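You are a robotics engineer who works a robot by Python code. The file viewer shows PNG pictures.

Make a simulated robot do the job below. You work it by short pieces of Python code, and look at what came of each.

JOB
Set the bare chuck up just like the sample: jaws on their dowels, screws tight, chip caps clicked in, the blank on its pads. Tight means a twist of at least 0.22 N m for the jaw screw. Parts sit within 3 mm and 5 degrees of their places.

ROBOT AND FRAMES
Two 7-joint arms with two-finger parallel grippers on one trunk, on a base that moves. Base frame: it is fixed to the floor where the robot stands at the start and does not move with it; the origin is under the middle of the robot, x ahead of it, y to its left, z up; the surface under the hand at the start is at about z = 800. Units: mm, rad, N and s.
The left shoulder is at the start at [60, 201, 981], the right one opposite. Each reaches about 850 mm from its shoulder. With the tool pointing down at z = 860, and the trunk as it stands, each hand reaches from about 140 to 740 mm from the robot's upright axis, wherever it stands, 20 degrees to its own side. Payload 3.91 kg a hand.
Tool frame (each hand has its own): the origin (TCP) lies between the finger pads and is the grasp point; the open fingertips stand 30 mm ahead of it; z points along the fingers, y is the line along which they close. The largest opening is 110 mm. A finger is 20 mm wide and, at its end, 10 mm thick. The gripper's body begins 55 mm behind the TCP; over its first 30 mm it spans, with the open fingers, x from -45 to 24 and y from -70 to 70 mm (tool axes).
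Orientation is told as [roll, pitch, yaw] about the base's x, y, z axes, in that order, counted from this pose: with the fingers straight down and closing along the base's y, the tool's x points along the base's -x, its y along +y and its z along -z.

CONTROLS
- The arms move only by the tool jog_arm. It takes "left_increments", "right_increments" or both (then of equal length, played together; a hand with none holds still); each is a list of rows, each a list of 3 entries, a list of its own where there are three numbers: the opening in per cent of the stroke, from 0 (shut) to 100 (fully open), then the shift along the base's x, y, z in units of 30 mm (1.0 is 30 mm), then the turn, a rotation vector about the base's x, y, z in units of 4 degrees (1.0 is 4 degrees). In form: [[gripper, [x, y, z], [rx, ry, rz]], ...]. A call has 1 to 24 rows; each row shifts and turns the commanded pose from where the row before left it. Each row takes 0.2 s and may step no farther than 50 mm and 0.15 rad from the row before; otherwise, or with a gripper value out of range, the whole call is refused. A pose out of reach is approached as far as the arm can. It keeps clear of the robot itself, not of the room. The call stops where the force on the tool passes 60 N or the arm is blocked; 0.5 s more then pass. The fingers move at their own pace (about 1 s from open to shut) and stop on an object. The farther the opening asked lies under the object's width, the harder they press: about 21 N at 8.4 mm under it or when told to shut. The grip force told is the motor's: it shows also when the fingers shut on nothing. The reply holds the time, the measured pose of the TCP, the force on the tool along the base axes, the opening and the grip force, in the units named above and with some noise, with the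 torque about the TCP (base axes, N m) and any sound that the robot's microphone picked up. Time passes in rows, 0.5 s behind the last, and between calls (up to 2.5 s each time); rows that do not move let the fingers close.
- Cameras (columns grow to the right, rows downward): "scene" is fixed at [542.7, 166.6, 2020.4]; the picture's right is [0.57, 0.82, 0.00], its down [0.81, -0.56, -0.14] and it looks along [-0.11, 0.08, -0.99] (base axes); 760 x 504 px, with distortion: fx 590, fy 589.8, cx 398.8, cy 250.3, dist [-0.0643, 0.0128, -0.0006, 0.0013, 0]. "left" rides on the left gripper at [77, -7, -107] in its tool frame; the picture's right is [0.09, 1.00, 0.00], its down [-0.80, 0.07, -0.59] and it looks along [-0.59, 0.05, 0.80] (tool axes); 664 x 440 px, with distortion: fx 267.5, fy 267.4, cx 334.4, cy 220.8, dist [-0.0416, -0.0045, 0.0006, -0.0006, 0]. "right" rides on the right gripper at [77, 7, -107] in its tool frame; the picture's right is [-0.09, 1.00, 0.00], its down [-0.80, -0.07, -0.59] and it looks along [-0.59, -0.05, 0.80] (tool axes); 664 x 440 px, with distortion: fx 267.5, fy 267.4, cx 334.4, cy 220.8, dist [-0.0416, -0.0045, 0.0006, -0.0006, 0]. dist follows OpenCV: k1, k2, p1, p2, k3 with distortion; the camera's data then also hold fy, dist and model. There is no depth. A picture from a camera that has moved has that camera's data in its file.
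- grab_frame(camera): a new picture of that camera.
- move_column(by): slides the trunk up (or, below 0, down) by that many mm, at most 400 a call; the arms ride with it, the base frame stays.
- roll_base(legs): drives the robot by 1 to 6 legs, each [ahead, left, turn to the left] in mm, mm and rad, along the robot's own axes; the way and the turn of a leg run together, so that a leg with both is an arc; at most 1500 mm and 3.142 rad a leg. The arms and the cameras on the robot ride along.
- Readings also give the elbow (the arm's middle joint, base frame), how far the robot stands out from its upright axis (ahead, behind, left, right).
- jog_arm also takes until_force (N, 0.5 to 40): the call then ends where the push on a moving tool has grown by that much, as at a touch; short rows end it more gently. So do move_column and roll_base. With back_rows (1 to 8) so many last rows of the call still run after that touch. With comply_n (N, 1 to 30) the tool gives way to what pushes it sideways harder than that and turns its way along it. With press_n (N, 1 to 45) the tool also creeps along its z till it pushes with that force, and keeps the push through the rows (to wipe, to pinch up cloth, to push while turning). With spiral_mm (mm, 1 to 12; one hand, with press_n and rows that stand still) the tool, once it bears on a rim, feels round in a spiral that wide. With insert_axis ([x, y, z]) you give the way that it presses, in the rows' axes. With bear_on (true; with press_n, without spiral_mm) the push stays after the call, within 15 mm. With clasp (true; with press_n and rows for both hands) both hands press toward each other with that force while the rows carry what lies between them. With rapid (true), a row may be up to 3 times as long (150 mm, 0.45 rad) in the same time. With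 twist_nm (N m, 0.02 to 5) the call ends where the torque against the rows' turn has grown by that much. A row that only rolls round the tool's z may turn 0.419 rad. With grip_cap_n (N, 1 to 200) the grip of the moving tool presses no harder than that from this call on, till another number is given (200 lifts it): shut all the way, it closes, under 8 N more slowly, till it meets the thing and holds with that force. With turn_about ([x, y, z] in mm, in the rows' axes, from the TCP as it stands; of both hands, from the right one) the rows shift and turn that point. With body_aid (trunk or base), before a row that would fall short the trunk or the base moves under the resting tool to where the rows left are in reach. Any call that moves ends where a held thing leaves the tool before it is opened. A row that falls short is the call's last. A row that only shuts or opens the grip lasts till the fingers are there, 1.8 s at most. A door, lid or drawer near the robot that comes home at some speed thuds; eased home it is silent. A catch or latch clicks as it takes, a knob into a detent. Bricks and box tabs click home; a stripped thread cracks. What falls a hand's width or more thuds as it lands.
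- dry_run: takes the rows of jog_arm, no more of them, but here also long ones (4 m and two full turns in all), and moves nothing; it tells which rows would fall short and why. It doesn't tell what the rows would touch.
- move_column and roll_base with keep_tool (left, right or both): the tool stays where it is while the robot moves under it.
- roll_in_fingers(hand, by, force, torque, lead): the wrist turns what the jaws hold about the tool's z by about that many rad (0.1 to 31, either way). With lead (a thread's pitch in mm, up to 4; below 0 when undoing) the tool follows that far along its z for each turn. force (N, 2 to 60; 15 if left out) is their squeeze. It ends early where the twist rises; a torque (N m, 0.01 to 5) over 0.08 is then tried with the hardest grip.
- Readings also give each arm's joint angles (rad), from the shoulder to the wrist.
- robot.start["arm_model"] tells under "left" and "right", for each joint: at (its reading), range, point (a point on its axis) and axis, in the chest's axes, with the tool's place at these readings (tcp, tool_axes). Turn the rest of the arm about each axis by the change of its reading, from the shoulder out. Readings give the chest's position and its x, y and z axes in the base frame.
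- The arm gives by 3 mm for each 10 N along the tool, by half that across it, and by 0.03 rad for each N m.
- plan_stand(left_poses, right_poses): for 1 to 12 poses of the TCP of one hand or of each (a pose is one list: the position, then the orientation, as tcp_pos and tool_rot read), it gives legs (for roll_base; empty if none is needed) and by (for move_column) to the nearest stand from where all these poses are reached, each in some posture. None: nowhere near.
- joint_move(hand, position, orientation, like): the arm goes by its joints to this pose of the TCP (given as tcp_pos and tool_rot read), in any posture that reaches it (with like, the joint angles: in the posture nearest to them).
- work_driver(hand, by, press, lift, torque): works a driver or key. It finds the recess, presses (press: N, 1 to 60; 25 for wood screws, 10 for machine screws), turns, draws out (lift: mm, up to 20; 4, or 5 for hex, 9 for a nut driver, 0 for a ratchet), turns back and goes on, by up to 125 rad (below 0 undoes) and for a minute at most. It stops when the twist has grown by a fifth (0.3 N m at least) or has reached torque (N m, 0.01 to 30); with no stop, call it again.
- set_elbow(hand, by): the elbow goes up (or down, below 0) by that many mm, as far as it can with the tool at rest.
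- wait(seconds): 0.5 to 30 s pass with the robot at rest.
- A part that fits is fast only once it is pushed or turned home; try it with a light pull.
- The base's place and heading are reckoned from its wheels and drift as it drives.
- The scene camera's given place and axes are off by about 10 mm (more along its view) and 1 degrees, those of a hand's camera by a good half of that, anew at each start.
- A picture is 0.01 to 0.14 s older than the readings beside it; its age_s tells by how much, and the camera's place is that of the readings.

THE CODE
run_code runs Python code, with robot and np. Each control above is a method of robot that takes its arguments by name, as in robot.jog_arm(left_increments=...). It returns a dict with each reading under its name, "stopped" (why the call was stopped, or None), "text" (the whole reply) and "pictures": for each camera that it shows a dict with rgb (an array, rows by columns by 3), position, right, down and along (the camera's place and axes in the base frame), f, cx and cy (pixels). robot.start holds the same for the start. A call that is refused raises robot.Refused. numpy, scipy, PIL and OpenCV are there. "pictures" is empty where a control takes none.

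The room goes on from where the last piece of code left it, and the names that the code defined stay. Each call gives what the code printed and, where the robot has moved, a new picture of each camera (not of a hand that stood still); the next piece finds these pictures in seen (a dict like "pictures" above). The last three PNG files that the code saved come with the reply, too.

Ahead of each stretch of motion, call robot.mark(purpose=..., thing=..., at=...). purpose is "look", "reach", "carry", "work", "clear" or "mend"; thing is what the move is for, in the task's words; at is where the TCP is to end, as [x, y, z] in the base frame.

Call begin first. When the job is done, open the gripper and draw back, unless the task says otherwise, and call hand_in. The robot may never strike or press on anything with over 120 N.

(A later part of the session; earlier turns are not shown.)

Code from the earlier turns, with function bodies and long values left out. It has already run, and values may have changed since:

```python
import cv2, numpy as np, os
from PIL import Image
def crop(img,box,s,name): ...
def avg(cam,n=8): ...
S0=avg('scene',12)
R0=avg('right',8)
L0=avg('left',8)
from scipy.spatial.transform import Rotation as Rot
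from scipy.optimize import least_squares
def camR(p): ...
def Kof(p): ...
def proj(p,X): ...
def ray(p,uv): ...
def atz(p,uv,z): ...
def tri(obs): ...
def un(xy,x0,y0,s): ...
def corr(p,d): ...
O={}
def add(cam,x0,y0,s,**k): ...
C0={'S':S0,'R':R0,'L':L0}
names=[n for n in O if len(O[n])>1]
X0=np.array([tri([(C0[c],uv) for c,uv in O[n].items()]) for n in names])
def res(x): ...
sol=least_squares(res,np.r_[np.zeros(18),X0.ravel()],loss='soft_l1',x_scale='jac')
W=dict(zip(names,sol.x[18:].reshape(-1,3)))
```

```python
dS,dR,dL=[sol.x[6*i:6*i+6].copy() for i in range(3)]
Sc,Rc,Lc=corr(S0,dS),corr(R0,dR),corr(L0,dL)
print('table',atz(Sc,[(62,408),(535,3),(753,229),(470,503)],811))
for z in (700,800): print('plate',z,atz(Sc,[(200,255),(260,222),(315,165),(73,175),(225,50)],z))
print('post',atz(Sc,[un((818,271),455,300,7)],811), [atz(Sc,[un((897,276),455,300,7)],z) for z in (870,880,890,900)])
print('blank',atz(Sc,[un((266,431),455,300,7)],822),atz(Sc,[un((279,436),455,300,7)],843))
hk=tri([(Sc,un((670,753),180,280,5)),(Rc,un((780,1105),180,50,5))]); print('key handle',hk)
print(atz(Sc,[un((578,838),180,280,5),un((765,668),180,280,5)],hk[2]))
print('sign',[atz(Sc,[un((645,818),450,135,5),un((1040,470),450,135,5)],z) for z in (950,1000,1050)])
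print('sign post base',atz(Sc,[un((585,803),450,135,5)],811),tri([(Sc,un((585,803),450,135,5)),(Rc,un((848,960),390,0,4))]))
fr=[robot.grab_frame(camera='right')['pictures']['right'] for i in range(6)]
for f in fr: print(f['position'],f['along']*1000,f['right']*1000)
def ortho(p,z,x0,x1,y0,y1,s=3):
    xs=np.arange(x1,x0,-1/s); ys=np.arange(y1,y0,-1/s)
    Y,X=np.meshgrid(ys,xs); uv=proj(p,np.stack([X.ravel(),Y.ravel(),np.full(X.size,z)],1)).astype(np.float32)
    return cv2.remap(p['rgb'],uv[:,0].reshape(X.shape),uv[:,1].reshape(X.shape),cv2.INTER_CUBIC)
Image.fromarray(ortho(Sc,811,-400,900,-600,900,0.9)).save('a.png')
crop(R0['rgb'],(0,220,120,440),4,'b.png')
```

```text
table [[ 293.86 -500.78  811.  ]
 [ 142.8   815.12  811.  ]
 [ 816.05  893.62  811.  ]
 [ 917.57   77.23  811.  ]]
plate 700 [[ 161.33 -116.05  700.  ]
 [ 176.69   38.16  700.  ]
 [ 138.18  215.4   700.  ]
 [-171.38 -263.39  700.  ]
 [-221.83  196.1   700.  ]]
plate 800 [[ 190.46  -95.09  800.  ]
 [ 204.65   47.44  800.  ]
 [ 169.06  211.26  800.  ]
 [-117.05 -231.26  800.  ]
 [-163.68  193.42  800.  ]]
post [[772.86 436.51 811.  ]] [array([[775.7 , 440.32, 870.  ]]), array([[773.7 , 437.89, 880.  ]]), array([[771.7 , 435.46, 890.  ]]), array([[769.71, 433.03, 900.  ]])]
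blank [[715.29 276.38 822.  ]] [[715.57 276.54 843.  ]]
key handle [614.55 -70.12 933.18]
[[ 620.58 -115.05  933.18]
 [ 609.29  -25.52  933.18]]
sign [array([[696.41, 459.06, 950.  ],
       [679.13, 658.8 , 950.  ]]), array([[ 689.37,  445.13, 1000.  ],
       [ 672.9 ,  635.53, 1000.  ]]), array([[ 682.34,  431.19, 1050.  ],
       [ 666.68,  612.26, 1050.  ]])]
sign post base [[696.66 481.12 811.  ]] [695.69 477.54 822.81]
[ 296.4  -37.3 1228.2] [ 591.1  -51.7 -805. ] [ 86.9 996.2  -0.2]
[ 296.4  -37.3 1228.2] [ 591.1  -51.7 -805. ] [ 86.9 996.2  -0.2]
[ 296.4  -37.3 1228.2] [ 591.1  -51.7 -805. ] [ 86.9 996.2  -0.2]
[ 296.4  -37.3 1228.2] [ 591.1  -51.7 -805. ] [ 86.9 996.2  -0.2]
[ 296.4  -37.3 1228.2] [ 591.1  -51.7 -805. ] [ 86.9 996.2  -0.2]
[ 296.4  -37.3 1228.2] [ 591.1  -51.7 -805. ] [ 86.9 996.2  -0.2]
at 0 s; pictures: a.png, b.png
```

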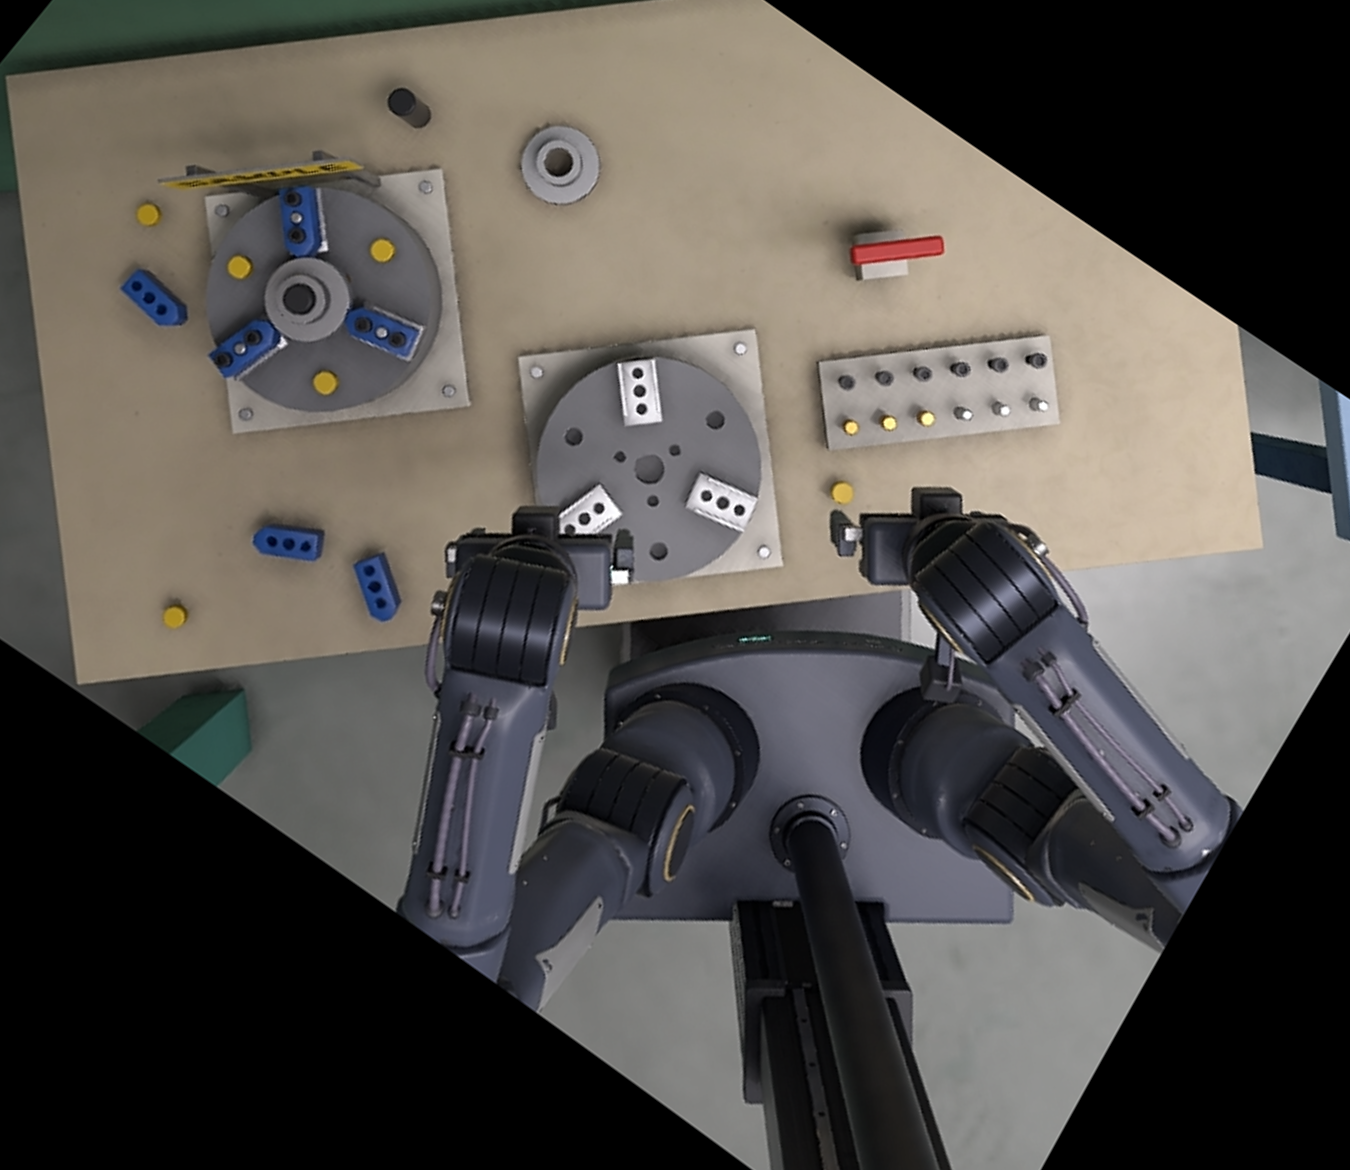

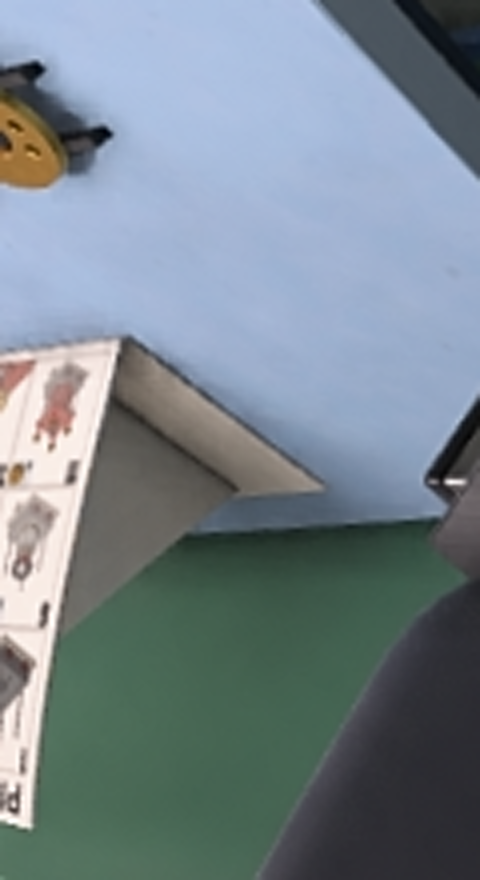

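```python
y0=np.radians(6.55)
def ps(l=None,r=None):
    k={}
    if l: k['left_poses']=l
    if r: k['right_poses']=r
    try:
        o=robot.plan_stand(**k); print({a:b for a,b in o.items() if a not in('pictures',)} if o else o)
    except Exception as e: print('ERR',e)
post=[773,436,890,0,0,y0]; blank=[715,276,855,0,0,y0]; cap2=[661,732,850,0,0,y0]; J2=[569,724,850,0,0,0.8]
ch=[389,178,950,0,0,y0]
ps(l=[post]); ps(l=[blank]); ps(l=[cap2]); ps(l=[J2]); ps(r=[post]); ps(r=[blank])
ps(l=[J2,[254,478,850,0,0,0.37],[301,571,850,0,0,1.4],ch])
ps(l=[cap2,ch]); ps(r=[post,blank,ch]); ps(l=[post,blank,ch])
```

```text
{'stopped': None, 'text': 'legs: [[150.0, 225.0, 0.0], [0.0, 0.0, -0.524]]\nby: -100.0', 'legs': [[150.0, 225.0, 0.0], [0.0, 0.0, -0.524]], 'by': -100.0}
{'stopped': None, 'text': 'legs: [[150.0, 0.0, 0.0], [0.0, 0.0, -0.262]]\nby: -100.0', 'legs': [[150.0, 0.0, 0.0], [0.0, 0.0, -0.262]], 'by': -100.0}
{'stopped': None, 'text': 'legs: [[150.0, 375.0, 0.0]]\nby: -100.0', 'legs': [[150.0, 375.0, 0.0]], 'by': -100.0}
{'stopped': None, 'text': 'legs: [[150.0, 225.0, 0.0]]\nby: -100.0', 'legs': [[150.0, 225.0, 0.0]], 'by': -100.0}
{'stopped': None, 'text': 'legs: [[150.0, 300.0, 0.0], [0.0, 0.0, 1.047]]\nby: -100.0', 'legs': [[150.0, 300.0, 0.0], [0.0, 0.0, 1.047]], 'by': -100.0}
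{'stopped': None, 'text': 'legs: [[150.0, 300.0, 0.0], [0.0, 0.0, 0.262]]\nby: -100.0', 'legs': [[150.0, 300.0, 0.0], [0.0, 0.0, 0.262]], 'by': -100.0}
{'stopped': None, 'text': 'legs: [[150.0, 150.0, 0.0]]\nby: -100.0', 'legs': [[150.0, 150.0, 0.0]], 'by': -100.0}
{'stopped': None, 'text': 'legs: [[150.0, 225.0, 0.0], [0.0, 0.0, -0.262]]\nby: -100.0', 'legs': [[150.0, 225.0, 0.0], [0.0, 0.0, -0.262]], 'by': -100.0}
{'stopped': None, 'text': 'legs: [[150.0, 450.0, 0.0], [0.0, 0.0, 0.524]]\nby: -100.0', 'legs': [[150.0, 450.0, 0.0], [0.0, 0.0, 0.524]], 'by': -100.0}
{'stopped': None, 'text': 'legs: [[150.0, 225.0, 0.0], [0.0, 0.0, -0.524]]\nby: -100.0', 'legs': [[150.0, 225.0, 0.0], [0.0, 0.0, -0.524]], 'by': -100.0}
at 0 s; pictures: scene
```

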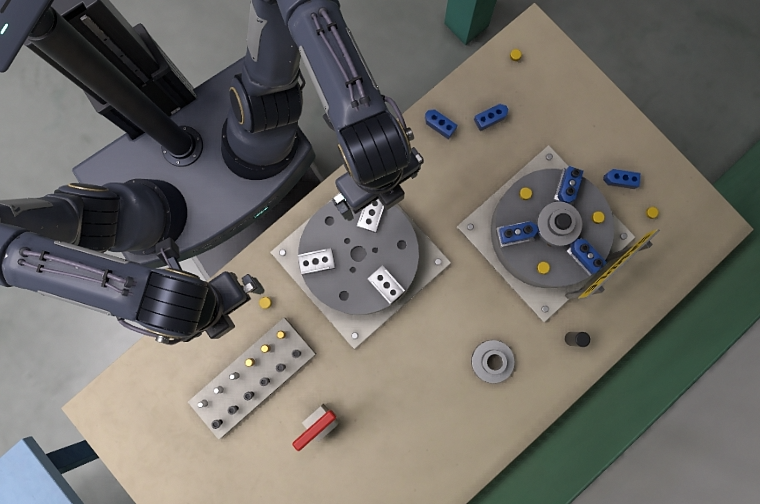

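```python
R_DOWN=np.diag([-1.,1,-1])
def Rof(rpy): return Rot.from_euler('xyz',rpy).as_matrix()@R_DOWN
def Ryaw(y,lean=0): return Rot.from_euler('z',y).as_matrix()@Rot.from_euler('y',-lean).as_matrix()@R_DOWN
def rpyof(R): return Rot.from_matrix(R@R_DOWN).as_euler('xyz')
ST={'last':robot.start}
LOG=[]
def upd(o,show=True,h=None):
    ST['last']=o; LOG.append({k:v for k,v in o.items() if k!='pictures'})
    if show:
        extra=[l for l in o['text'].split('\n') if not any(l.startswith(k) for k in ('left_','right_','time_s','trunk tr','robot x','stands out','chest'))]
        print('t=%.1f'%o['time_s'],'stopped:',o['stopped'],extra)
        for s in ([h] if h else ['left','right']):
            print('  ',s,np.array(o[s+'_tcp_pos']),np.degrees(o[s+'_tool_rot']),'F',o[s+'_contact_force'],'T',o[s+'_ft_torque'],'w',o[s+'_gripper_width'],'g',o[s+'_finger_force'],'q',np.array(o[s+'_joint angles']))
    return o
def pose(h):
    o=ST['last']; return np.array(o[h+'_tcp_pos'],float),Rof(o[h+'_tool_rot'])
robot.mark(purpose='reach',thing='dowels and jaws (stand before the chuck)',at=[351,276,1121])
o=upd(robot.roll_base(legs=[[-16,280,float(y0)]]))
print(o['text'])
```

```text
t=2.3 stopped: None []
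   left [ 301.3  578.6 1154.6] [0.   0.06 6.25] F [0.0, 0.1, -0.2] T [-0.01, 0.02, -0.01] w 110.1 g 0.0 q [-0.19  0.    0.06  1.45 -0.35  1.77  0.19]
   right [ 347.3  277.9 1121.1] [-0.06  0.17  6.25] F [-0.4, 0.6, -0.2] T [0.01, -0.01, 0.0] w 109.9 g 0.1 q [-0.74  0.31 -0.06  1.43 -0.25  1.63  0.7 ]
time_s: 2.3
left_tcp_pos: [301.3, 578.6, 1154.6]
left_tool_rot: [0.0, 0.001, 0.109]
left_contact_force: [0.0, 0.1, -0.2]
left_ft_torque: [-0.01, 0.02, -0.01]
left_gripper_width: 110.1
left_finger_force: 0.0
left_joint angles: [-0.187, 0.003, 0.061, 1.445, -0.346, 1.77, 0.192]
left_elbow: [-5.8, 603.0, 1301.0]
right_tcp_pos: [347.3, 277.9, 1121.1]
right_tool_rot: [-0.001, 0.003, 0.109]
right_contact_force: [-0.4, 0.6, -0.2]
right_ft_torque: [0.01, -0.01, 0.0]
right_gripper_width: 109.9
right_finger_force: 0.1
right_joint angles: [-0.745, 0.309, -0.056, 1.426, -0.251, 1.634, 0.703]
right_elbow: [131.4, 48.2, 1303.5]
trunk travel left (down, up): [-425.0, 165.0]
robot x, y, heading: [-32.7, 280.1, 0.107]
stands out: [427.0, 287.0, 386.0, 320.0]
chest position: [-29.1, 281.8, 980.3]
chest axes: [[0.994, 0.1097, -0.0012], [-0.1097, 0.994, -0.0007], [0.0011, 0.0008, 1.0]]
at 2 s; pictures: scene, right, left
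```

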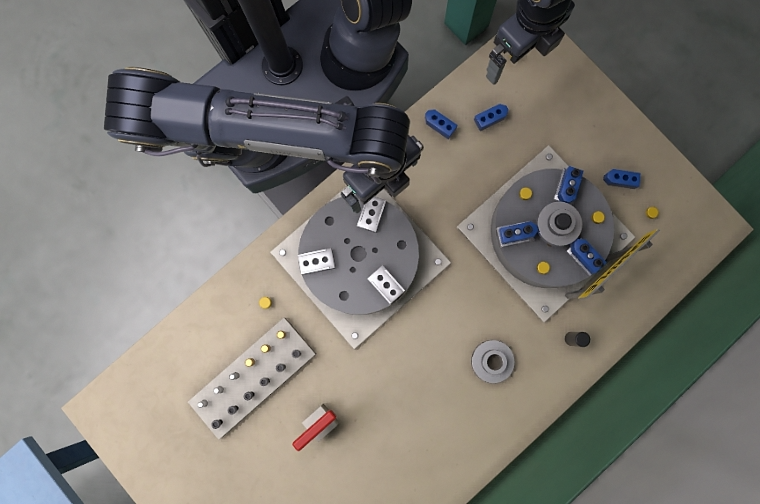

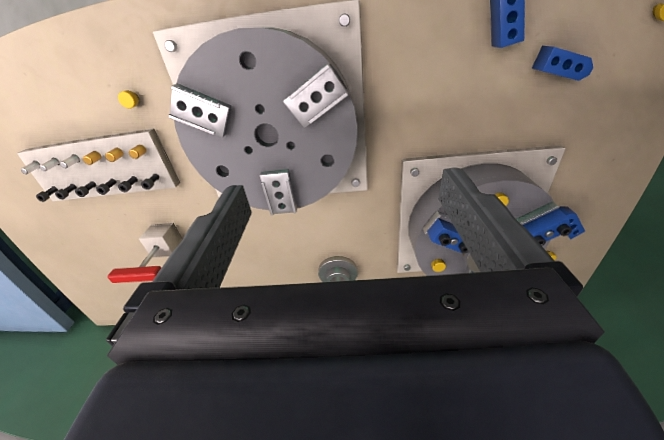

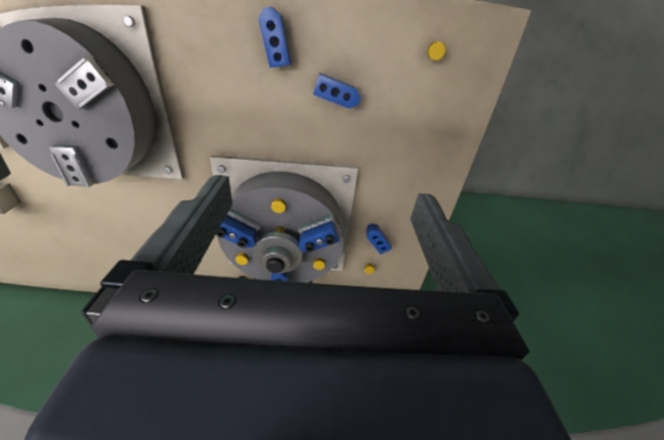

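```python
from scipy.ndimage import map_coordinates, gaussian_filter
def circ(X,r,n=48,a0=0,a1=2*np.pi):
    a=np.linspace(a0,a1,n,endpoint=(a1-a0<6.2)); return np.array(X)+r*np.stack([np.cos(a),np.sin(a),0*a],1)
def fitcircle(p,X,r,win=2.0,sign=0,n=48,fixr=False,chan=None,arc=None,it=3):
    """fit a level circle at height X[2]; sign=+1: brighter outside, -1: darker outside, 0: colour edge"""
    img=p['rgb'].astype(float)
    if chan is not None: img=(img@np.array(chan,float))[...,None]
    img=gaussian_filter(img,(0.5,0.5,0)); X=np.array(X,float)
    for k in range(it):
        a0,a1=arc if arc else (0,2*np.pi)
        u=proj(p,circ(X,r,n,a0,a1)); t=proj(p,circ(X,r,n,a0+.01,a1+.01))-u; nn=np.stack([t[:,1],-t[:,0]],1); nn/=np.linalg.norm(nn,axis=1,keepdims=True)
        nn*=np.sign(np.sum(nn*(u-proj(p,X)),1))[:,None]
        w=win if k==0 else min(win,1.3)
        s=np.arange(-w-.5,w+.51,0.1); pts=u[:,None]+nn[:,None]*s[None,:,None]
        v=np.stack([map_coordinates(img[...,c],[pts[...,1],pts[...,0]],order=3,mode='nearest') for c in range(img.shape[2])],-1)
        g=v[:,10:]-v[:,:-10]; sm=s[5:-5]
        g=np.linalg.norm(g,axis=2) if sign==0 else sign*g.mean(2)
        j=g.argmax(1); gm=g.max(1); ok=(j>0)&(j<len(sm)-1)&(gm>0.25*np.median(gm))&(gm>2)
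        if ok.sum()<n*.35: return None
        e=(u+nn*sm[j][:,None])[ok]; Pw=atz(p,e,X[2])[:,:2]
        sc=np.linalg.norm(proj(p,X+[0,1,0])-proj(p,X))
        f=lambda x:(np.linalg.norm(Pw-x[:2],axis=1)-(r if fixr else x[2]))*sc
        q=least_squares(f,[X[0],X[1],r],loss='soft_l1',f_scale=0.2); X[:2]=q.x[:2]; r=r if fixr else q.x[2]
    return dict(X=X,r=r,uv=proj(p,X)[0],rms=np.sqrt(np.mean(q.fun**2)),n=ok.mean())
def show(p,box,s,name,curves=(),pts=()):
    x0,y0_,x1,y1=[int(v) for v in box]; x0=max(x0,0); y0_=max(y0_,0)
    c=cv2.resize(p['rgb'][y0_:y1,x0:x1],None,fx=s,fy=s,interpolation=cv2.INTER_CUBIC)
    T=lambda X:((proj(p,X)-[x0,y0_]+.5)*s-.5)
    for cv in curves: cv2.polylines(c,[(T(cv)*16).astype(np.int32)],True,(0,255,0),1,cv2.LINE_AA,4)
    for X in pts: cv2.drawMarker(c,tuple(int(round(v)) for v in T(X)[0]),(255,0,0),cv2.MARKER_CROSS,9,1)
    Image.fromarray(c).save(name)
R1=avg('right',6); L1=avg('left',6); S1=avg('scene',8)
RAD=dict(ctr=13.,p0=5.3,p1=5.3,p2=5.3,c0=8.,c1=8.,c2=8.,Ao=4.6,Am=5.3,Ai=4.6,Bo=4.6,Bm=5.3,Bi=4.6,Co=4.6,Cm=5.3,Ci=4.6)
for nm,p in (('R0',Rc),('R1',corr(R1,dR))):
    for n in RAD:
        f=fitcircle(p,W[n],RAD[n],win=3,sign=1)
        print(nm,n,None if f is None else (f['X']-W[n],round(f['r'],2),round(f['rms'],2),round(f['n'],2)))
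show(corr(R1,dR),(150,10,380,230),5,'a.png',[circ(W[n],RAD[n]) for n in RAD])
show(corr(L1,dL),(200,150,400,290),6,'b.png')
show(corr(L1,dL),(240,0,460,120),6,'c.png')
```

```text
R0 ctr (array([0.58, 0.45, 0.  ]), np.float64(15.08), np.float64(0.22), np.float64(1.0))
R0 p0 (array([0.32, 0.06, 0.  ]), np.float64(5.37), np.float64(0.14), np.float64(1.0))
R0 p1 (array([0.56, 0.11, 0.  ]), np.float64(5.45), np.float64(0.25), np.float64(1.0))
R0 p2 (array([ 0.07, -0.16,  0.  ]), np.float64(5.4), np.float64(0.19), np.float64(0.98))
R0 c0 (array([ 0.39, -0.1 ,  0.  ]), np.float64(8.84), np.float64(0.15), np.float64(1.0))
R0 c1 (array([0.29, 0.07, 0.  ]), np.float64(8.69), np.float64(0.15), np.float64(1.0))
R0 c2 (array([0.33, 0.18, 0.  ]), np.float64(8.85), np.float64(0.18), np.float64(1.0))
R0 Ao (array([-0.07, -0.11,  0.  ]), np.float64(5.74), np.float64(0.16), np.float64(1.0))
R0 Am (array([ 0.07, -0.16,  0.  ]), np.float64(6.44), np.float64(0.28), np.float64(1.0))
R0 Ai (array([ 0.16, -0.07,  0.  ]), np.float64(5.6), np.float64(0.22), np.float64(1.0))
R0 Bo (array([ 0.29, -0.56,  0.  ]), np.float64(5.31), np.float64(0.31), np.float64(1.0))
R0 Bm (array([ 0.18, -0.69,  0.  ]), np.float64(6.08), np.float64(0.22), np.float64(1.0))
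R0 Bi (array([-0.09, -0.33,  0.  ]), np.float64(5.47), np.float64(0.33), np.float64(1.0))
R0 Co (array([-0.04, -0.53,  0.  ]), np.float64(5.19), np.float64(0.23), np.float64(1.0))
R0 Cm (array([0.  , 0.06, 0.  ]), np.float64(6.24), np.float64(0.28), np.float64(1.0))
R0 Ci (array([-0.12, -0.21,  0.  ]), np.float64(5.33), np.float64(0.25), np.float64(1.0))
R1 ctr (array([-0.42,  7.89,  0.  ]), np.float64(15.58), np.float64(0.18), np.float64(1.0))
R1 p0 None
R1 p1 (array([0.08, 3.94, 0.  ]), np.float64(4.17), np.float64(0.43), np.float64(0.48))
R1 p2 None
R1 c0 (array([ 0.05, -0.7 ,  0.  ]), np.float64(6.34), np.float64(0.57), np.float64(0.4))
R1 c1 None
R1 c2 (array([-0.47,  7.17,  0.  ]), np.float64(8.89), np.float64(0.1), np.float64(0.54))
R1 Ao None
R1 Am None
R1 Ai None
R1 Bo (array([0.67, 3.55, 0.  ]), np.float64(3.71), np.float64(0.39), np.float64(0.67))
R1 Bm (array([-0.46,  0.07,  0.  ]), np.float64(5.71), np.float64(0.55), np.float64(0.52))
R1 Bi (array([-3.01,  2.58,  0.  ]), np.float64(4.14), np.float64(0.42), np.float64(0.54))
R1 Co None
R1 Cm (array([0.  , 7.68, 0.  ]), np.float64(6.18), np.float64(0.15), np.float64(1.0))
R1 Ci (array([-1.23,  1.4 ,  0.  ]), np.float64(6.21), np.float64(0.63), np.float64(0.38))
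at 2 s; pictures: a.png, b.png, c.png
```

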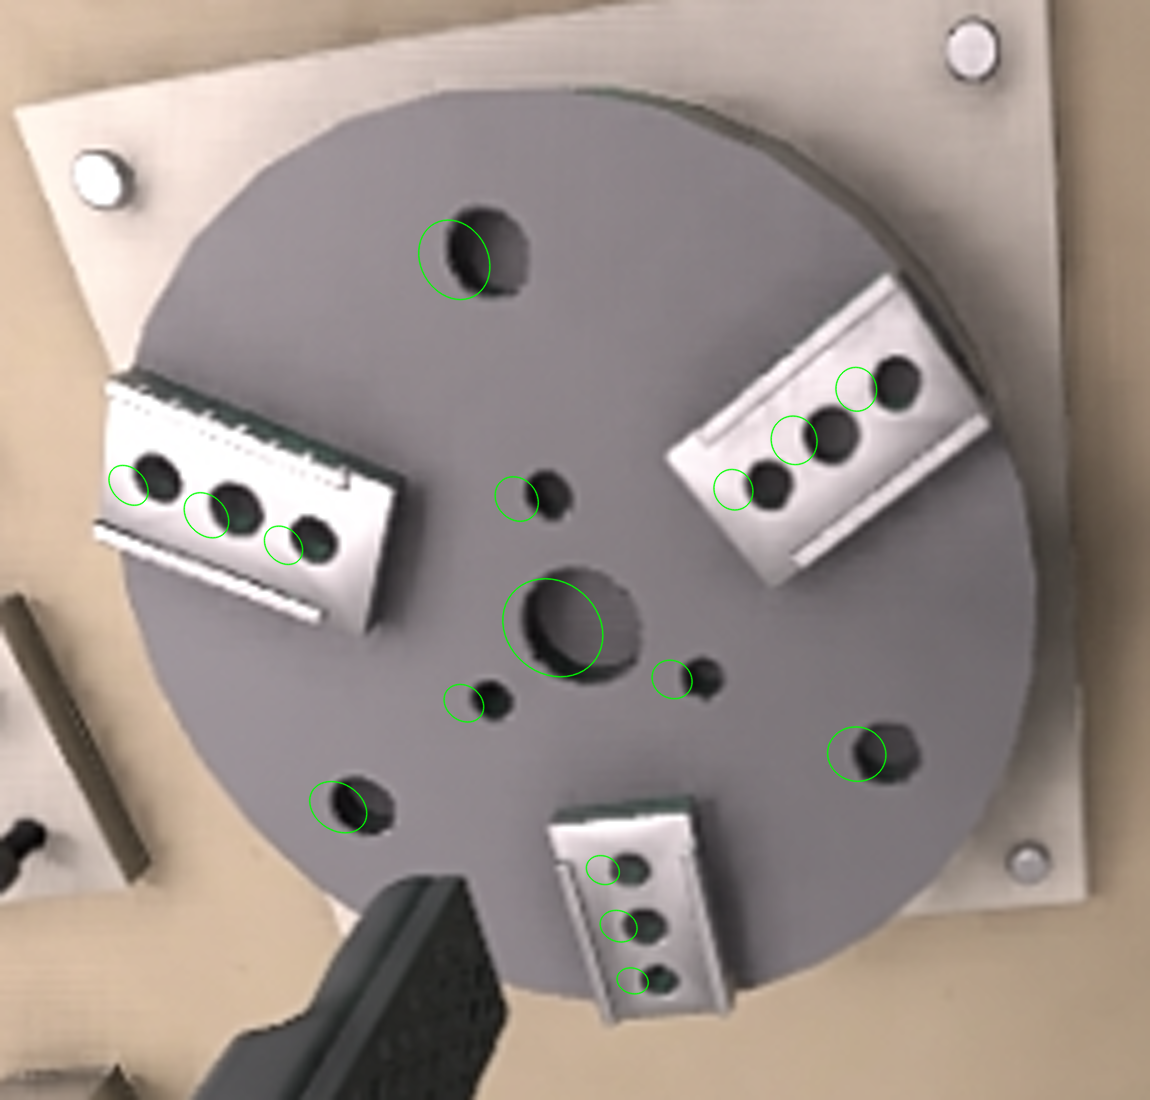

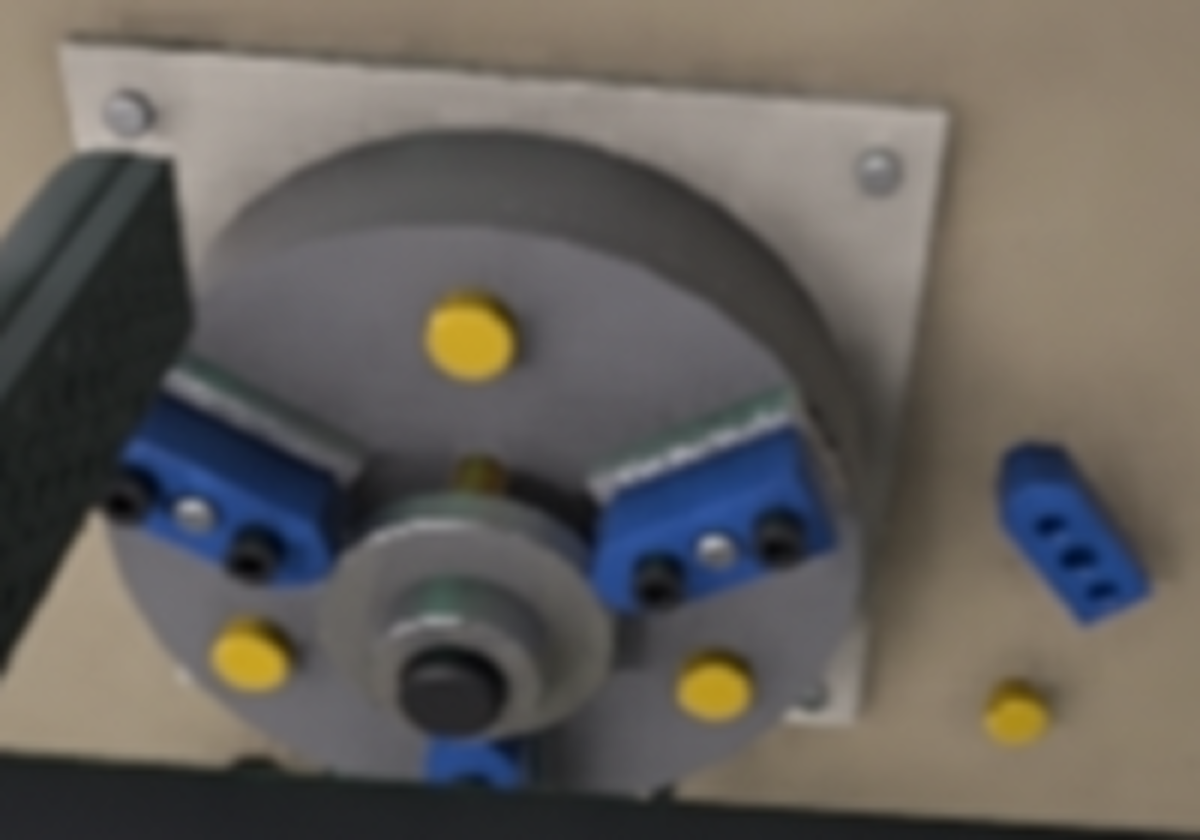

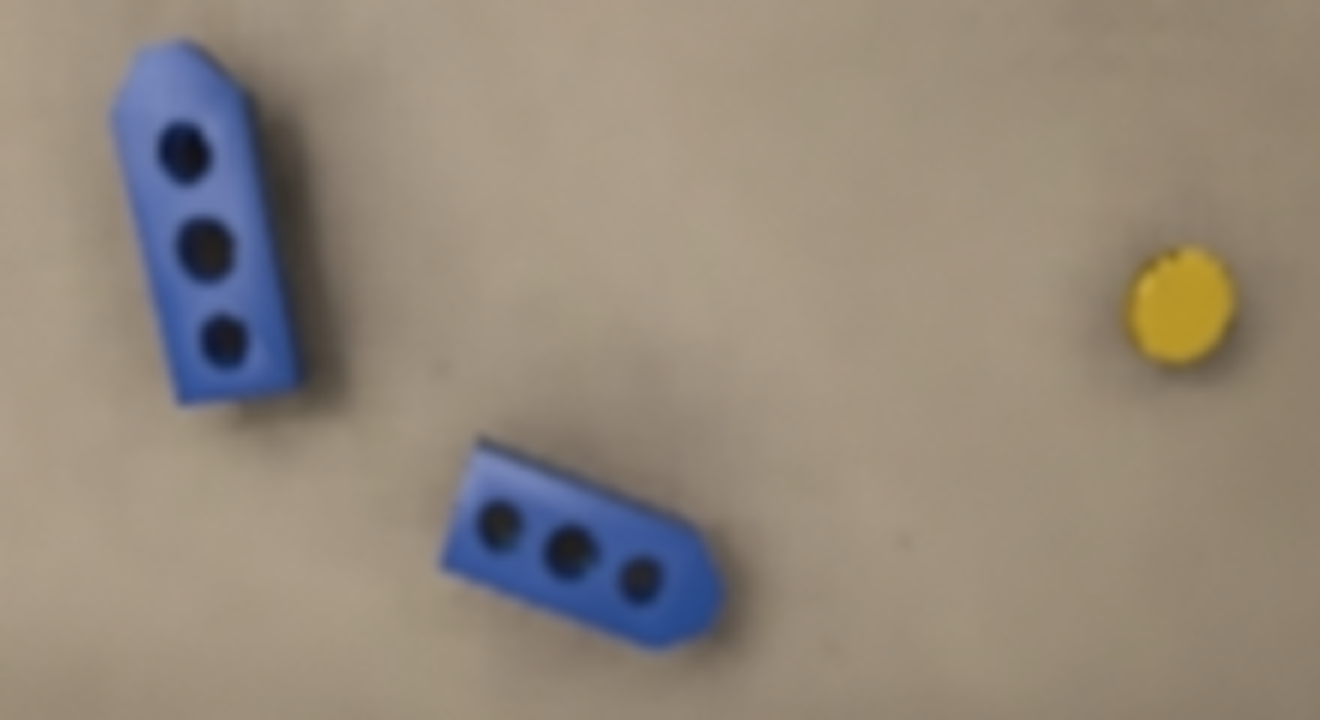

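```python
def gam(p,g=0.6):
    q=dict(p); q['rgb']=(255*(p['rgb']/255.)**g).astype(np.uint8); return q
def toolpts(h,p,Xt):
    t,R=p['tcp']; return t+np.atleast_2d(Xt)@R.T
def settcp(p,h,o): p['tcp']=(np.array(o[h+'_tcp_pos'],float),Rof(o[h+'_tool_rot'])); p['h']=h; p['w']=o[h+'_gripper_width']; return p
settcp(R0,'right',robot.start); settcp(L0,'left',robot.start); settcp(R1,'right',o); settcp(L1,'left',o)
for p in (R0,R1,L0,L1):
    t,R=p['tcp']; print((p['position']-t)@R, (camR(p).T@R).ravel()*1000)
tips=[[sx*10,sy*55,30] for sx in (-1,1) for sy in (-1,1)]
show(gam(corr(R0,dR)),(100,150,340,370),5,'a.png',pts=toolpts('right',R0,tips))
show(gam(corr(R0,dR)),(400,150,640,370),5,'b.png',pts=toolpts('right',R0,tips))
show(gam(corr(L1,dL)),(70,150,550,370),3,'c.png',pts=toolpts('left',L1,tips))
```

```text
[  77.7     7.98 -107.11] [ -87.92  996.13    1.08 -801.26  -70.08 -594.2  -591.82  -53.1   804.32]
[  77.78    7.26 -107.27] [ -87.73  996.14   -0.6  -800.3   -70.84 -595.4  -593.15  -51.76  803.43]
[  76.3   -7.2 -110. ] [  87.41  996.17    0.78 -801.49   70.8  -593.81 -591.59   51.28  804.61]
[  76.48   -6.63 -107.32] [  89.59  995.98    1.41 -800.58   72.86 -594.78 -592.49   52.16  803.89]
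at 2 s; pictures: a.png, b.png, c.png
```

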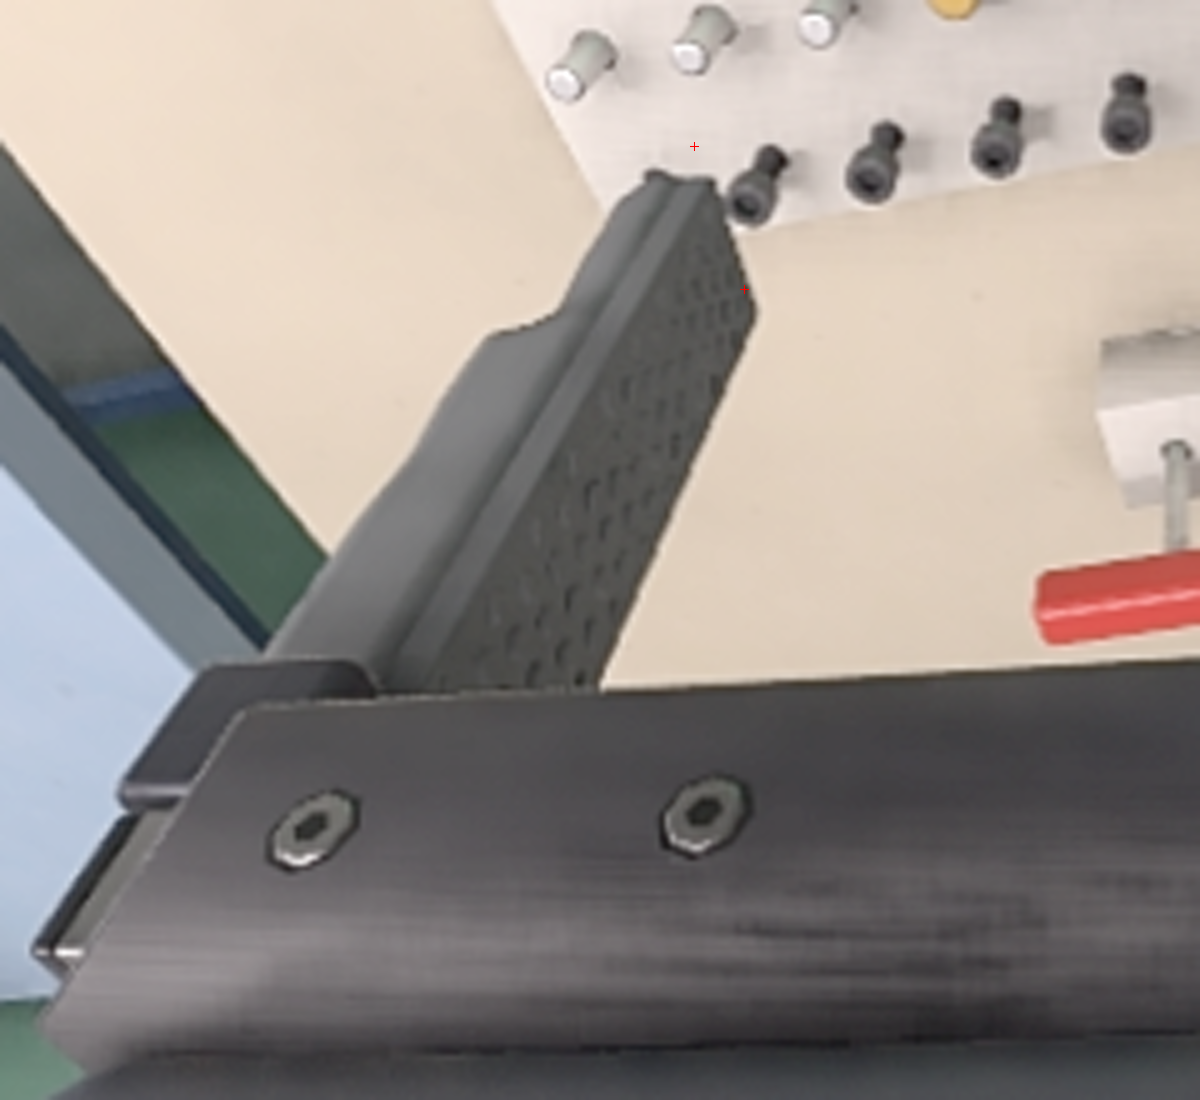

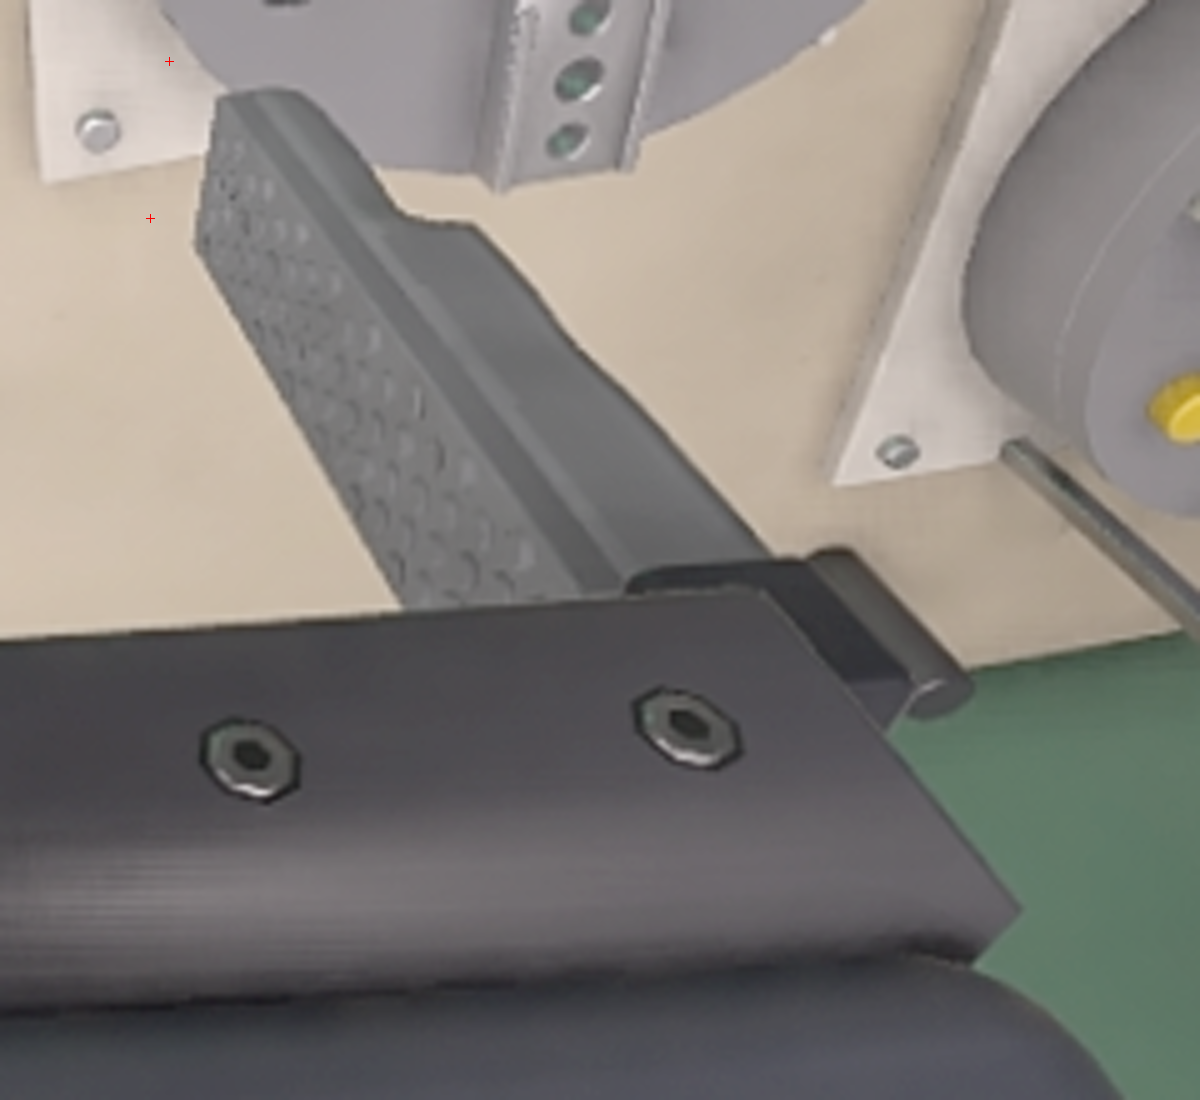

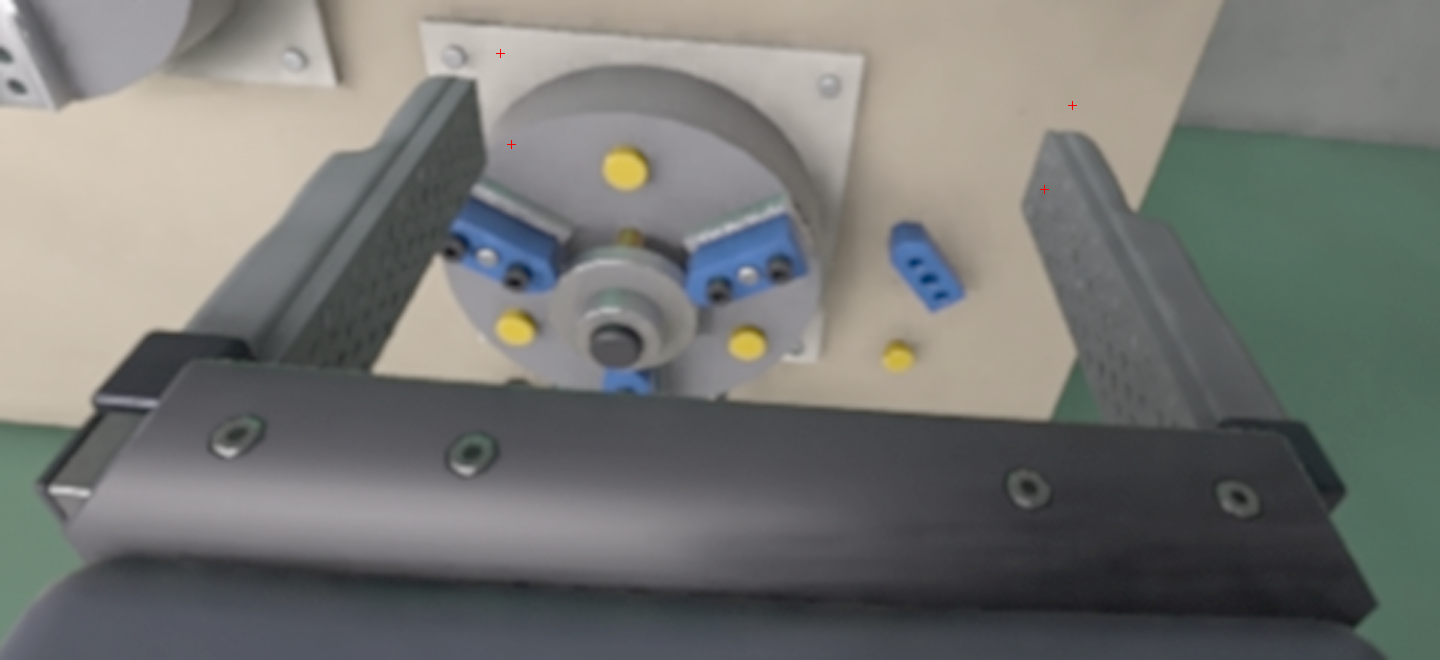

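```python
def mount(h):
    s=1 if h=='right' else -1; a=np.radians(5)*s; Z=Rot.from_euler('z',a).as_matrix()
    ph=np.arctan2(0.5935,0.8048)
    Rm=Z@np.array([[0,1,0],[-np.cos(ph),0,-np.sin(ph)],[-np.sin(ph),0,np.cos(ph)]]).T
    return Z@np.array([77.3,0,-107.2]),Rm
MT={h:mount(h) for h in ('left','right')}
def tcpof(p):
    tm,Rm=MT[p['h']]; R=camR(p)@Rm.T; return p['position']-R@tm,R
def toolcam(p):
    q=dict(p); tm,Rm=MT[p['h']]; q['position']=tm; q['right'],q['down'],q['along']=Rm.T; return q
for p in (R0,R1,L0,L1):
    t,R=tcpof(p); print(t,t-p['tcp'][0],np.degrees(rpyof(R))*100)
PICS=[]   # dict(p,cam,stand,obs)
def addpic(p,cam,stand,obs=None):
    e=dict(p=p,cam=cam,stand=stand,obs=obs or {}); PICS.append(e); return e
for c,p in C0.items(): addpic(p,c,0,{n:(O[n][c],0.4) for n in O if c in O[n]})
eR1=addpic(R1,'R',1); eL1=addpic(L1,'L',1)
TOOL={'R':{'n-':un((712,181),100,150,5),'f-':un((757,314),100,150,5),'so-':un((313,829),100,150,5),'si-':un((706,815),100,150,5),
 'n+':un((217,97),400,150,5),'f+':un((194,245),400,150,5),'si+':un((250,760),400,150,5),'so+':un((688,728),400,150,5)},
 'L':{k:un(v,70,150,3) for k,v in {'n-':(474,80),'f-':(487,160),'n+':(1047,131),'f+':(1022,207),'so-':(237,437),'si-':(472,454),'si+':(1028,489),'so+':(1238,498)}.items()}}
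CH=['ctr','p0','p1','p2','c0','c1','c2','Ao','Am','Ai','Bo','Bm','Bi','Co','Cm','Ci']
def chuck(c):
    x,y,th,zf,zm,rp,rc,rm,pt=c; D={'ctr':np.array([x,y,zf])}
    P=lambda r,a,z:np.array([x+r*np.cos(th+np.radians(a)),y+r*np.sin(th+np.radians(a)),z])
    for i,a in enumerate((180,60,-60)): D['p%d'%i]=P(rp,a,zf); D['c%d'%i]=P(rc,a,zf)
    for n,a in (('A',-120),('B',120),('C',0)):
        D[n+'m']=P(rm,a,zm); D[n+'o']=P(rm+pt,a,zm); D[n+'i']=P(rm-pt,a,zm)
    return D
def drift(p,d):
    # d: (dx,dy,dth) about the point (400,200): stand frame -> world frame
    q=dict(p); Z=Rot.from_euler('z',d[2]).as_matrix(); c=np.array([400,200,0.])
    q['position']=Z@(p['position']-c)+c+[d[0],d[1],0]
    for k in ('right','down','along'): q[k]=Z@p[k]
    return q
CAL=dict(S=dS.copy(),R=dR.copy(),L=dL.copy(),drift={0:np.array([0,7.5,0.]),1:np.zeros(3)},cur=1,ch=np.array([388.6,185.4,y0,885.4,898.2,33.2,85.8,82.8,18.4]),tool=np.array([10,55,30,24,-58,28,50.]))
W={n:v+[0,7.5,0] for n,v in W.items()}
RAD.update(ctr=15.2,p0=5.4,p1=5.4,p2=5.4,c0=8.8,c1=8.8,c2=8.8,Ao=5.5,Ai=5.5,Bo=5.5,Bi=5.5,Co=5.5,Ci=5.5,Am=6.25,Bm=6.25,Cm=6.25)
def cam(e,cal=None):
    cal=cal or CAL; return drift(corr(e['p'],cal[e['cam']]),cal['drift'][e['stand']])
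def holes(e,names=CH,win=2.0,sig=0.15,verbose=False,off=np.zeros(3)):
    p=cam(e); H,Wd=p['rgb'].shape[:2]; out=[]
    for n in names:
        uv=proj(p,W[n]+off)[0]
        if not(8<uv[0]<Wd-8 and 8<uv[1]<H-8) or (W[n]-p['position'])@p['along']<20: continue
        f=fitcircle(p,W[n]+off,RAD[n],win=win,sign=1)
        good=f is not None and f['n']>0.85 and f['rms']<0.35 and abs(f['r']-RAD[n])<0.6
        if good: e['obs'][n]=(f['uv'],sig); out.append(n)
        if verbose and f: print(n,good,f['X']-W[n],'r %.2f rms %.2f n %.2f'%(f['r'],f['rms'],f['n']))
    return out
def bundle(verbose=True):
    global W
    cnt={}
    for e in PICS:
        for n in e['obs']: cnt[n]=cnt.get(n,0)+1
    free=[n for n in cnt if cnt[n]>1 and n not in CH]
    for n in free:
        if n not in W: W[n]=tri([(cam(e),e['obs'][n][0]) for e in PICS if n in e['obs']])
    st=[s for s in CAL['drift'] if s!=CAL['cur']]
    x0=np.r_[CAL['S'],CAL['R'],CAL['L'],CAL['ch'],CAL['tool'],np.ravel([CAL['drift'][s] for s in st]),np.ravel([W[n] for n in free])]
    def unpack(x):
        c=dict(S=x[:6],R=x[6:12],L=x[12:18],ch=x[18:27],tool=x[27:34],cur=CAL['cur'],drift={CAL['cur']:np.zeros(3)})
        for i,s in enumerate(st): c['drift'][s]=x[34+3*i:37+3*i]
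        D=chuck(c['ch']); D.update(zip(free,x[34+3*len(st):].reshape(-1,3))); return c,D
    def res(x,parts=False):
        c,D=unpack(x); r=[]
        for e in PICS:
            ns=[n for n in e['obs'] if n in D]
            r.append(((proj(cam(e,c),[D[n] for n in ns])-np.array([e['obs'][n][0] for n in ns]))/np.array([e['obs'][n][1] for n in ns])[:,None]).ravel() if ns else np.zeros(0))
        hw,fy,fz,sx,sz,si,so=c['tool']
        for k,p in (('R',R0),('L',L1)):
            T={}
            for sg,s in (('-',-1),('+',1)): T.update({'n'+sg:[hw,s*fy,fz],'f'+sg:[-hw,s*fy,fz],'si'+sg:[sx,s*si,sz],'so'+sg:[sx,s*so,sz]})
            r.append(((proj(corr(toolcam(p),c[k]),[T[n] for n in TOOL[k]])-np.array(list(TOOL[k].values())))/0.35).ravel())
        r.append((c['tool']-[10,55,30,24,-58,28,50])/[.7,.2,.5,2,20,20,20])
        r.append(np.r_[x[:3]/[7,7,12],x[3:6]/0.012,x[6:9]/3.5,x[9:12]/.007,x[12:15]/3.5,x[15:18]/.007])
        r.append(np.ravel([c['drift'][s]/[8,8,.015] for s in st]))
        return r if parts else np.concatenate(r)
    q=least_squares(res,x0,loss='soft_l1',x_scale='jac',max_nfev=30)
    c,D=unpack(q.x); CAL.update(c); W.update(D)
    if verbose:
        sd=np.sqrt(np.diag(np.linalg.pinv(q.jac.T@q.jac)))
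        for i,k in enumerate('SRL'): print(k,CAL[k][:3],np.degrees(CAL[k][3:]),'sd',sd[6*i:6*i+3],np.degrees(sd[6*i+3:6*i+6]))
        print('chuck',CAL['ch'],np.degrees(CAL['ch'][2]),'sd',sd[18:27]); print('tool',CAL['tool']); print({s:(CAL['drift'][s][:2],round(float(np.degrees(CAL['drift'][s][2])),2)) for s in st})
        print('rms/sig',[round(float(np.sqrt(np.mean(a**2))),1) if len(a) else 0 for a in res(q.x,True)])
for e in PICS: print(e['cam'],holes(e,win=3.0 if e['stand'] else 1.5,sig=0.15 if e['cam']!='S' else 0.2))
for k,v in {'J0i':(184,153),'J0m':(206,249),'J0o':(224,341),'J1o':(499,526),'J1m':(571,552),'J1i':(640,580),'cap1':(1183,305)}.items(): eL1['obs'][k]=(un(v,240,0,6),.35)
for k,v in {'sb0':(127,113),'sb1':(878,172),'sk0':(60,43),'sk1':(948,112),'sc0':(470,343),'sc1':(714,691),'sc2':(250,659),'cap2':(1017,719),'J2i':(1050,526),'J2m':(1076,558),'J2o':(1101,591),'sBi':(657,587),'sBm':(715,551),'sBo':(781,543),'spost':(451,695)}.items(): eL1['obs'][k]=(un(v,200,150,6),.4)
for k,v in {'b0':(99,181),'b1':(972,49),'b2':(1027,864),'k0':(14,108),'k2':(1089,898),'r2':(133,882)}.items(): eR1['obs'][k]=(un(v,150,10,5),.4)
bundle()
```

```text
[ 373.38  -44.03 1120.98] [-0.62  1.07 -0.02] [-0.85  1.45  1.35]
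[ 346.72  278.36 1121.36] [-0.58  0.46  0.26] [ -3.48   3.52 621.21]
[ 363.15  258.98 1156.93] [ 0.75 -0.52  2.83] [-4.3  -2.46  1.48]
[ 301.97  578.83 1154.84] [0.67 0.23 0.24] [ -7.26  -3.94 638.56]
S ['ctr', 'p0', 'p1', 'p2', 'c0', 'c1', 'Ao', 'Am', 'Ai', 'Bm', 'Bi', 'Co', 'Cm', 'Ci']
R ['ctr', 'p0', 'p1', 'p2', 'c0', 'c1', 'c2', 'Ao', 'Am', 'Ai', 'Bo', 'Bm', 'Bi', 'Co', 'Cm', 'Ci']
L ['ctr', 'p0', 'p1', 'p2', 'c0', 'c1', 'c2', 'Ao', 'Am', 'Ai', 'Bo', 'Bm', 'Bi', 'Cm', 'Ci']
R ['ctr', 'p0', 'p1', 'p2', 'c0', 'c1', 'c2', 'Ao', 'Am', 'Ai', 'Bo', 'Bm', 'Bi', 'Co', 'Cm', 'Ci']
L ['ctr', 'p0', 'p1', 'c0', 'Bo', 'Bm', 'Bi']
S [  0.26   9.39 -14.47] [-0.35  0.21 -0.12] sd [2.42 2.96 3.36] [0.14 0.12 0.07]
R [-3.56 -1.58  3.09] [-0.15 -0.35  0.2 ] sd [0.13 1.92 2.69] [0.07 0.05 0.05]
L [ 4.41 -3.35 -5.06] [ 0.43  0.65 -0.65] sd [0.14 1.93 2.71] [0.08 0.05 0.05]
chuck [388.71 183.78   0.12 877.51 889.93  33.88  87.55  84.63  18.88] 6.9656855283176435 sd [0.75 0.32 0.   3.27 3.27 0.08 0.12 0.1  0.06]
tool [  9.22  55.29  27.47  23.69 -66.1   24.46  44.63]
{0: (array([0.71, 2.48]), 0.08)}
rms/sig [0.5, 0.7, 0.9, 1.1, 0.8, 1.1, 0.9, 2.0, 1.0, 0.2]
at 2 s; pictures: none, as the robot has not moved
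```

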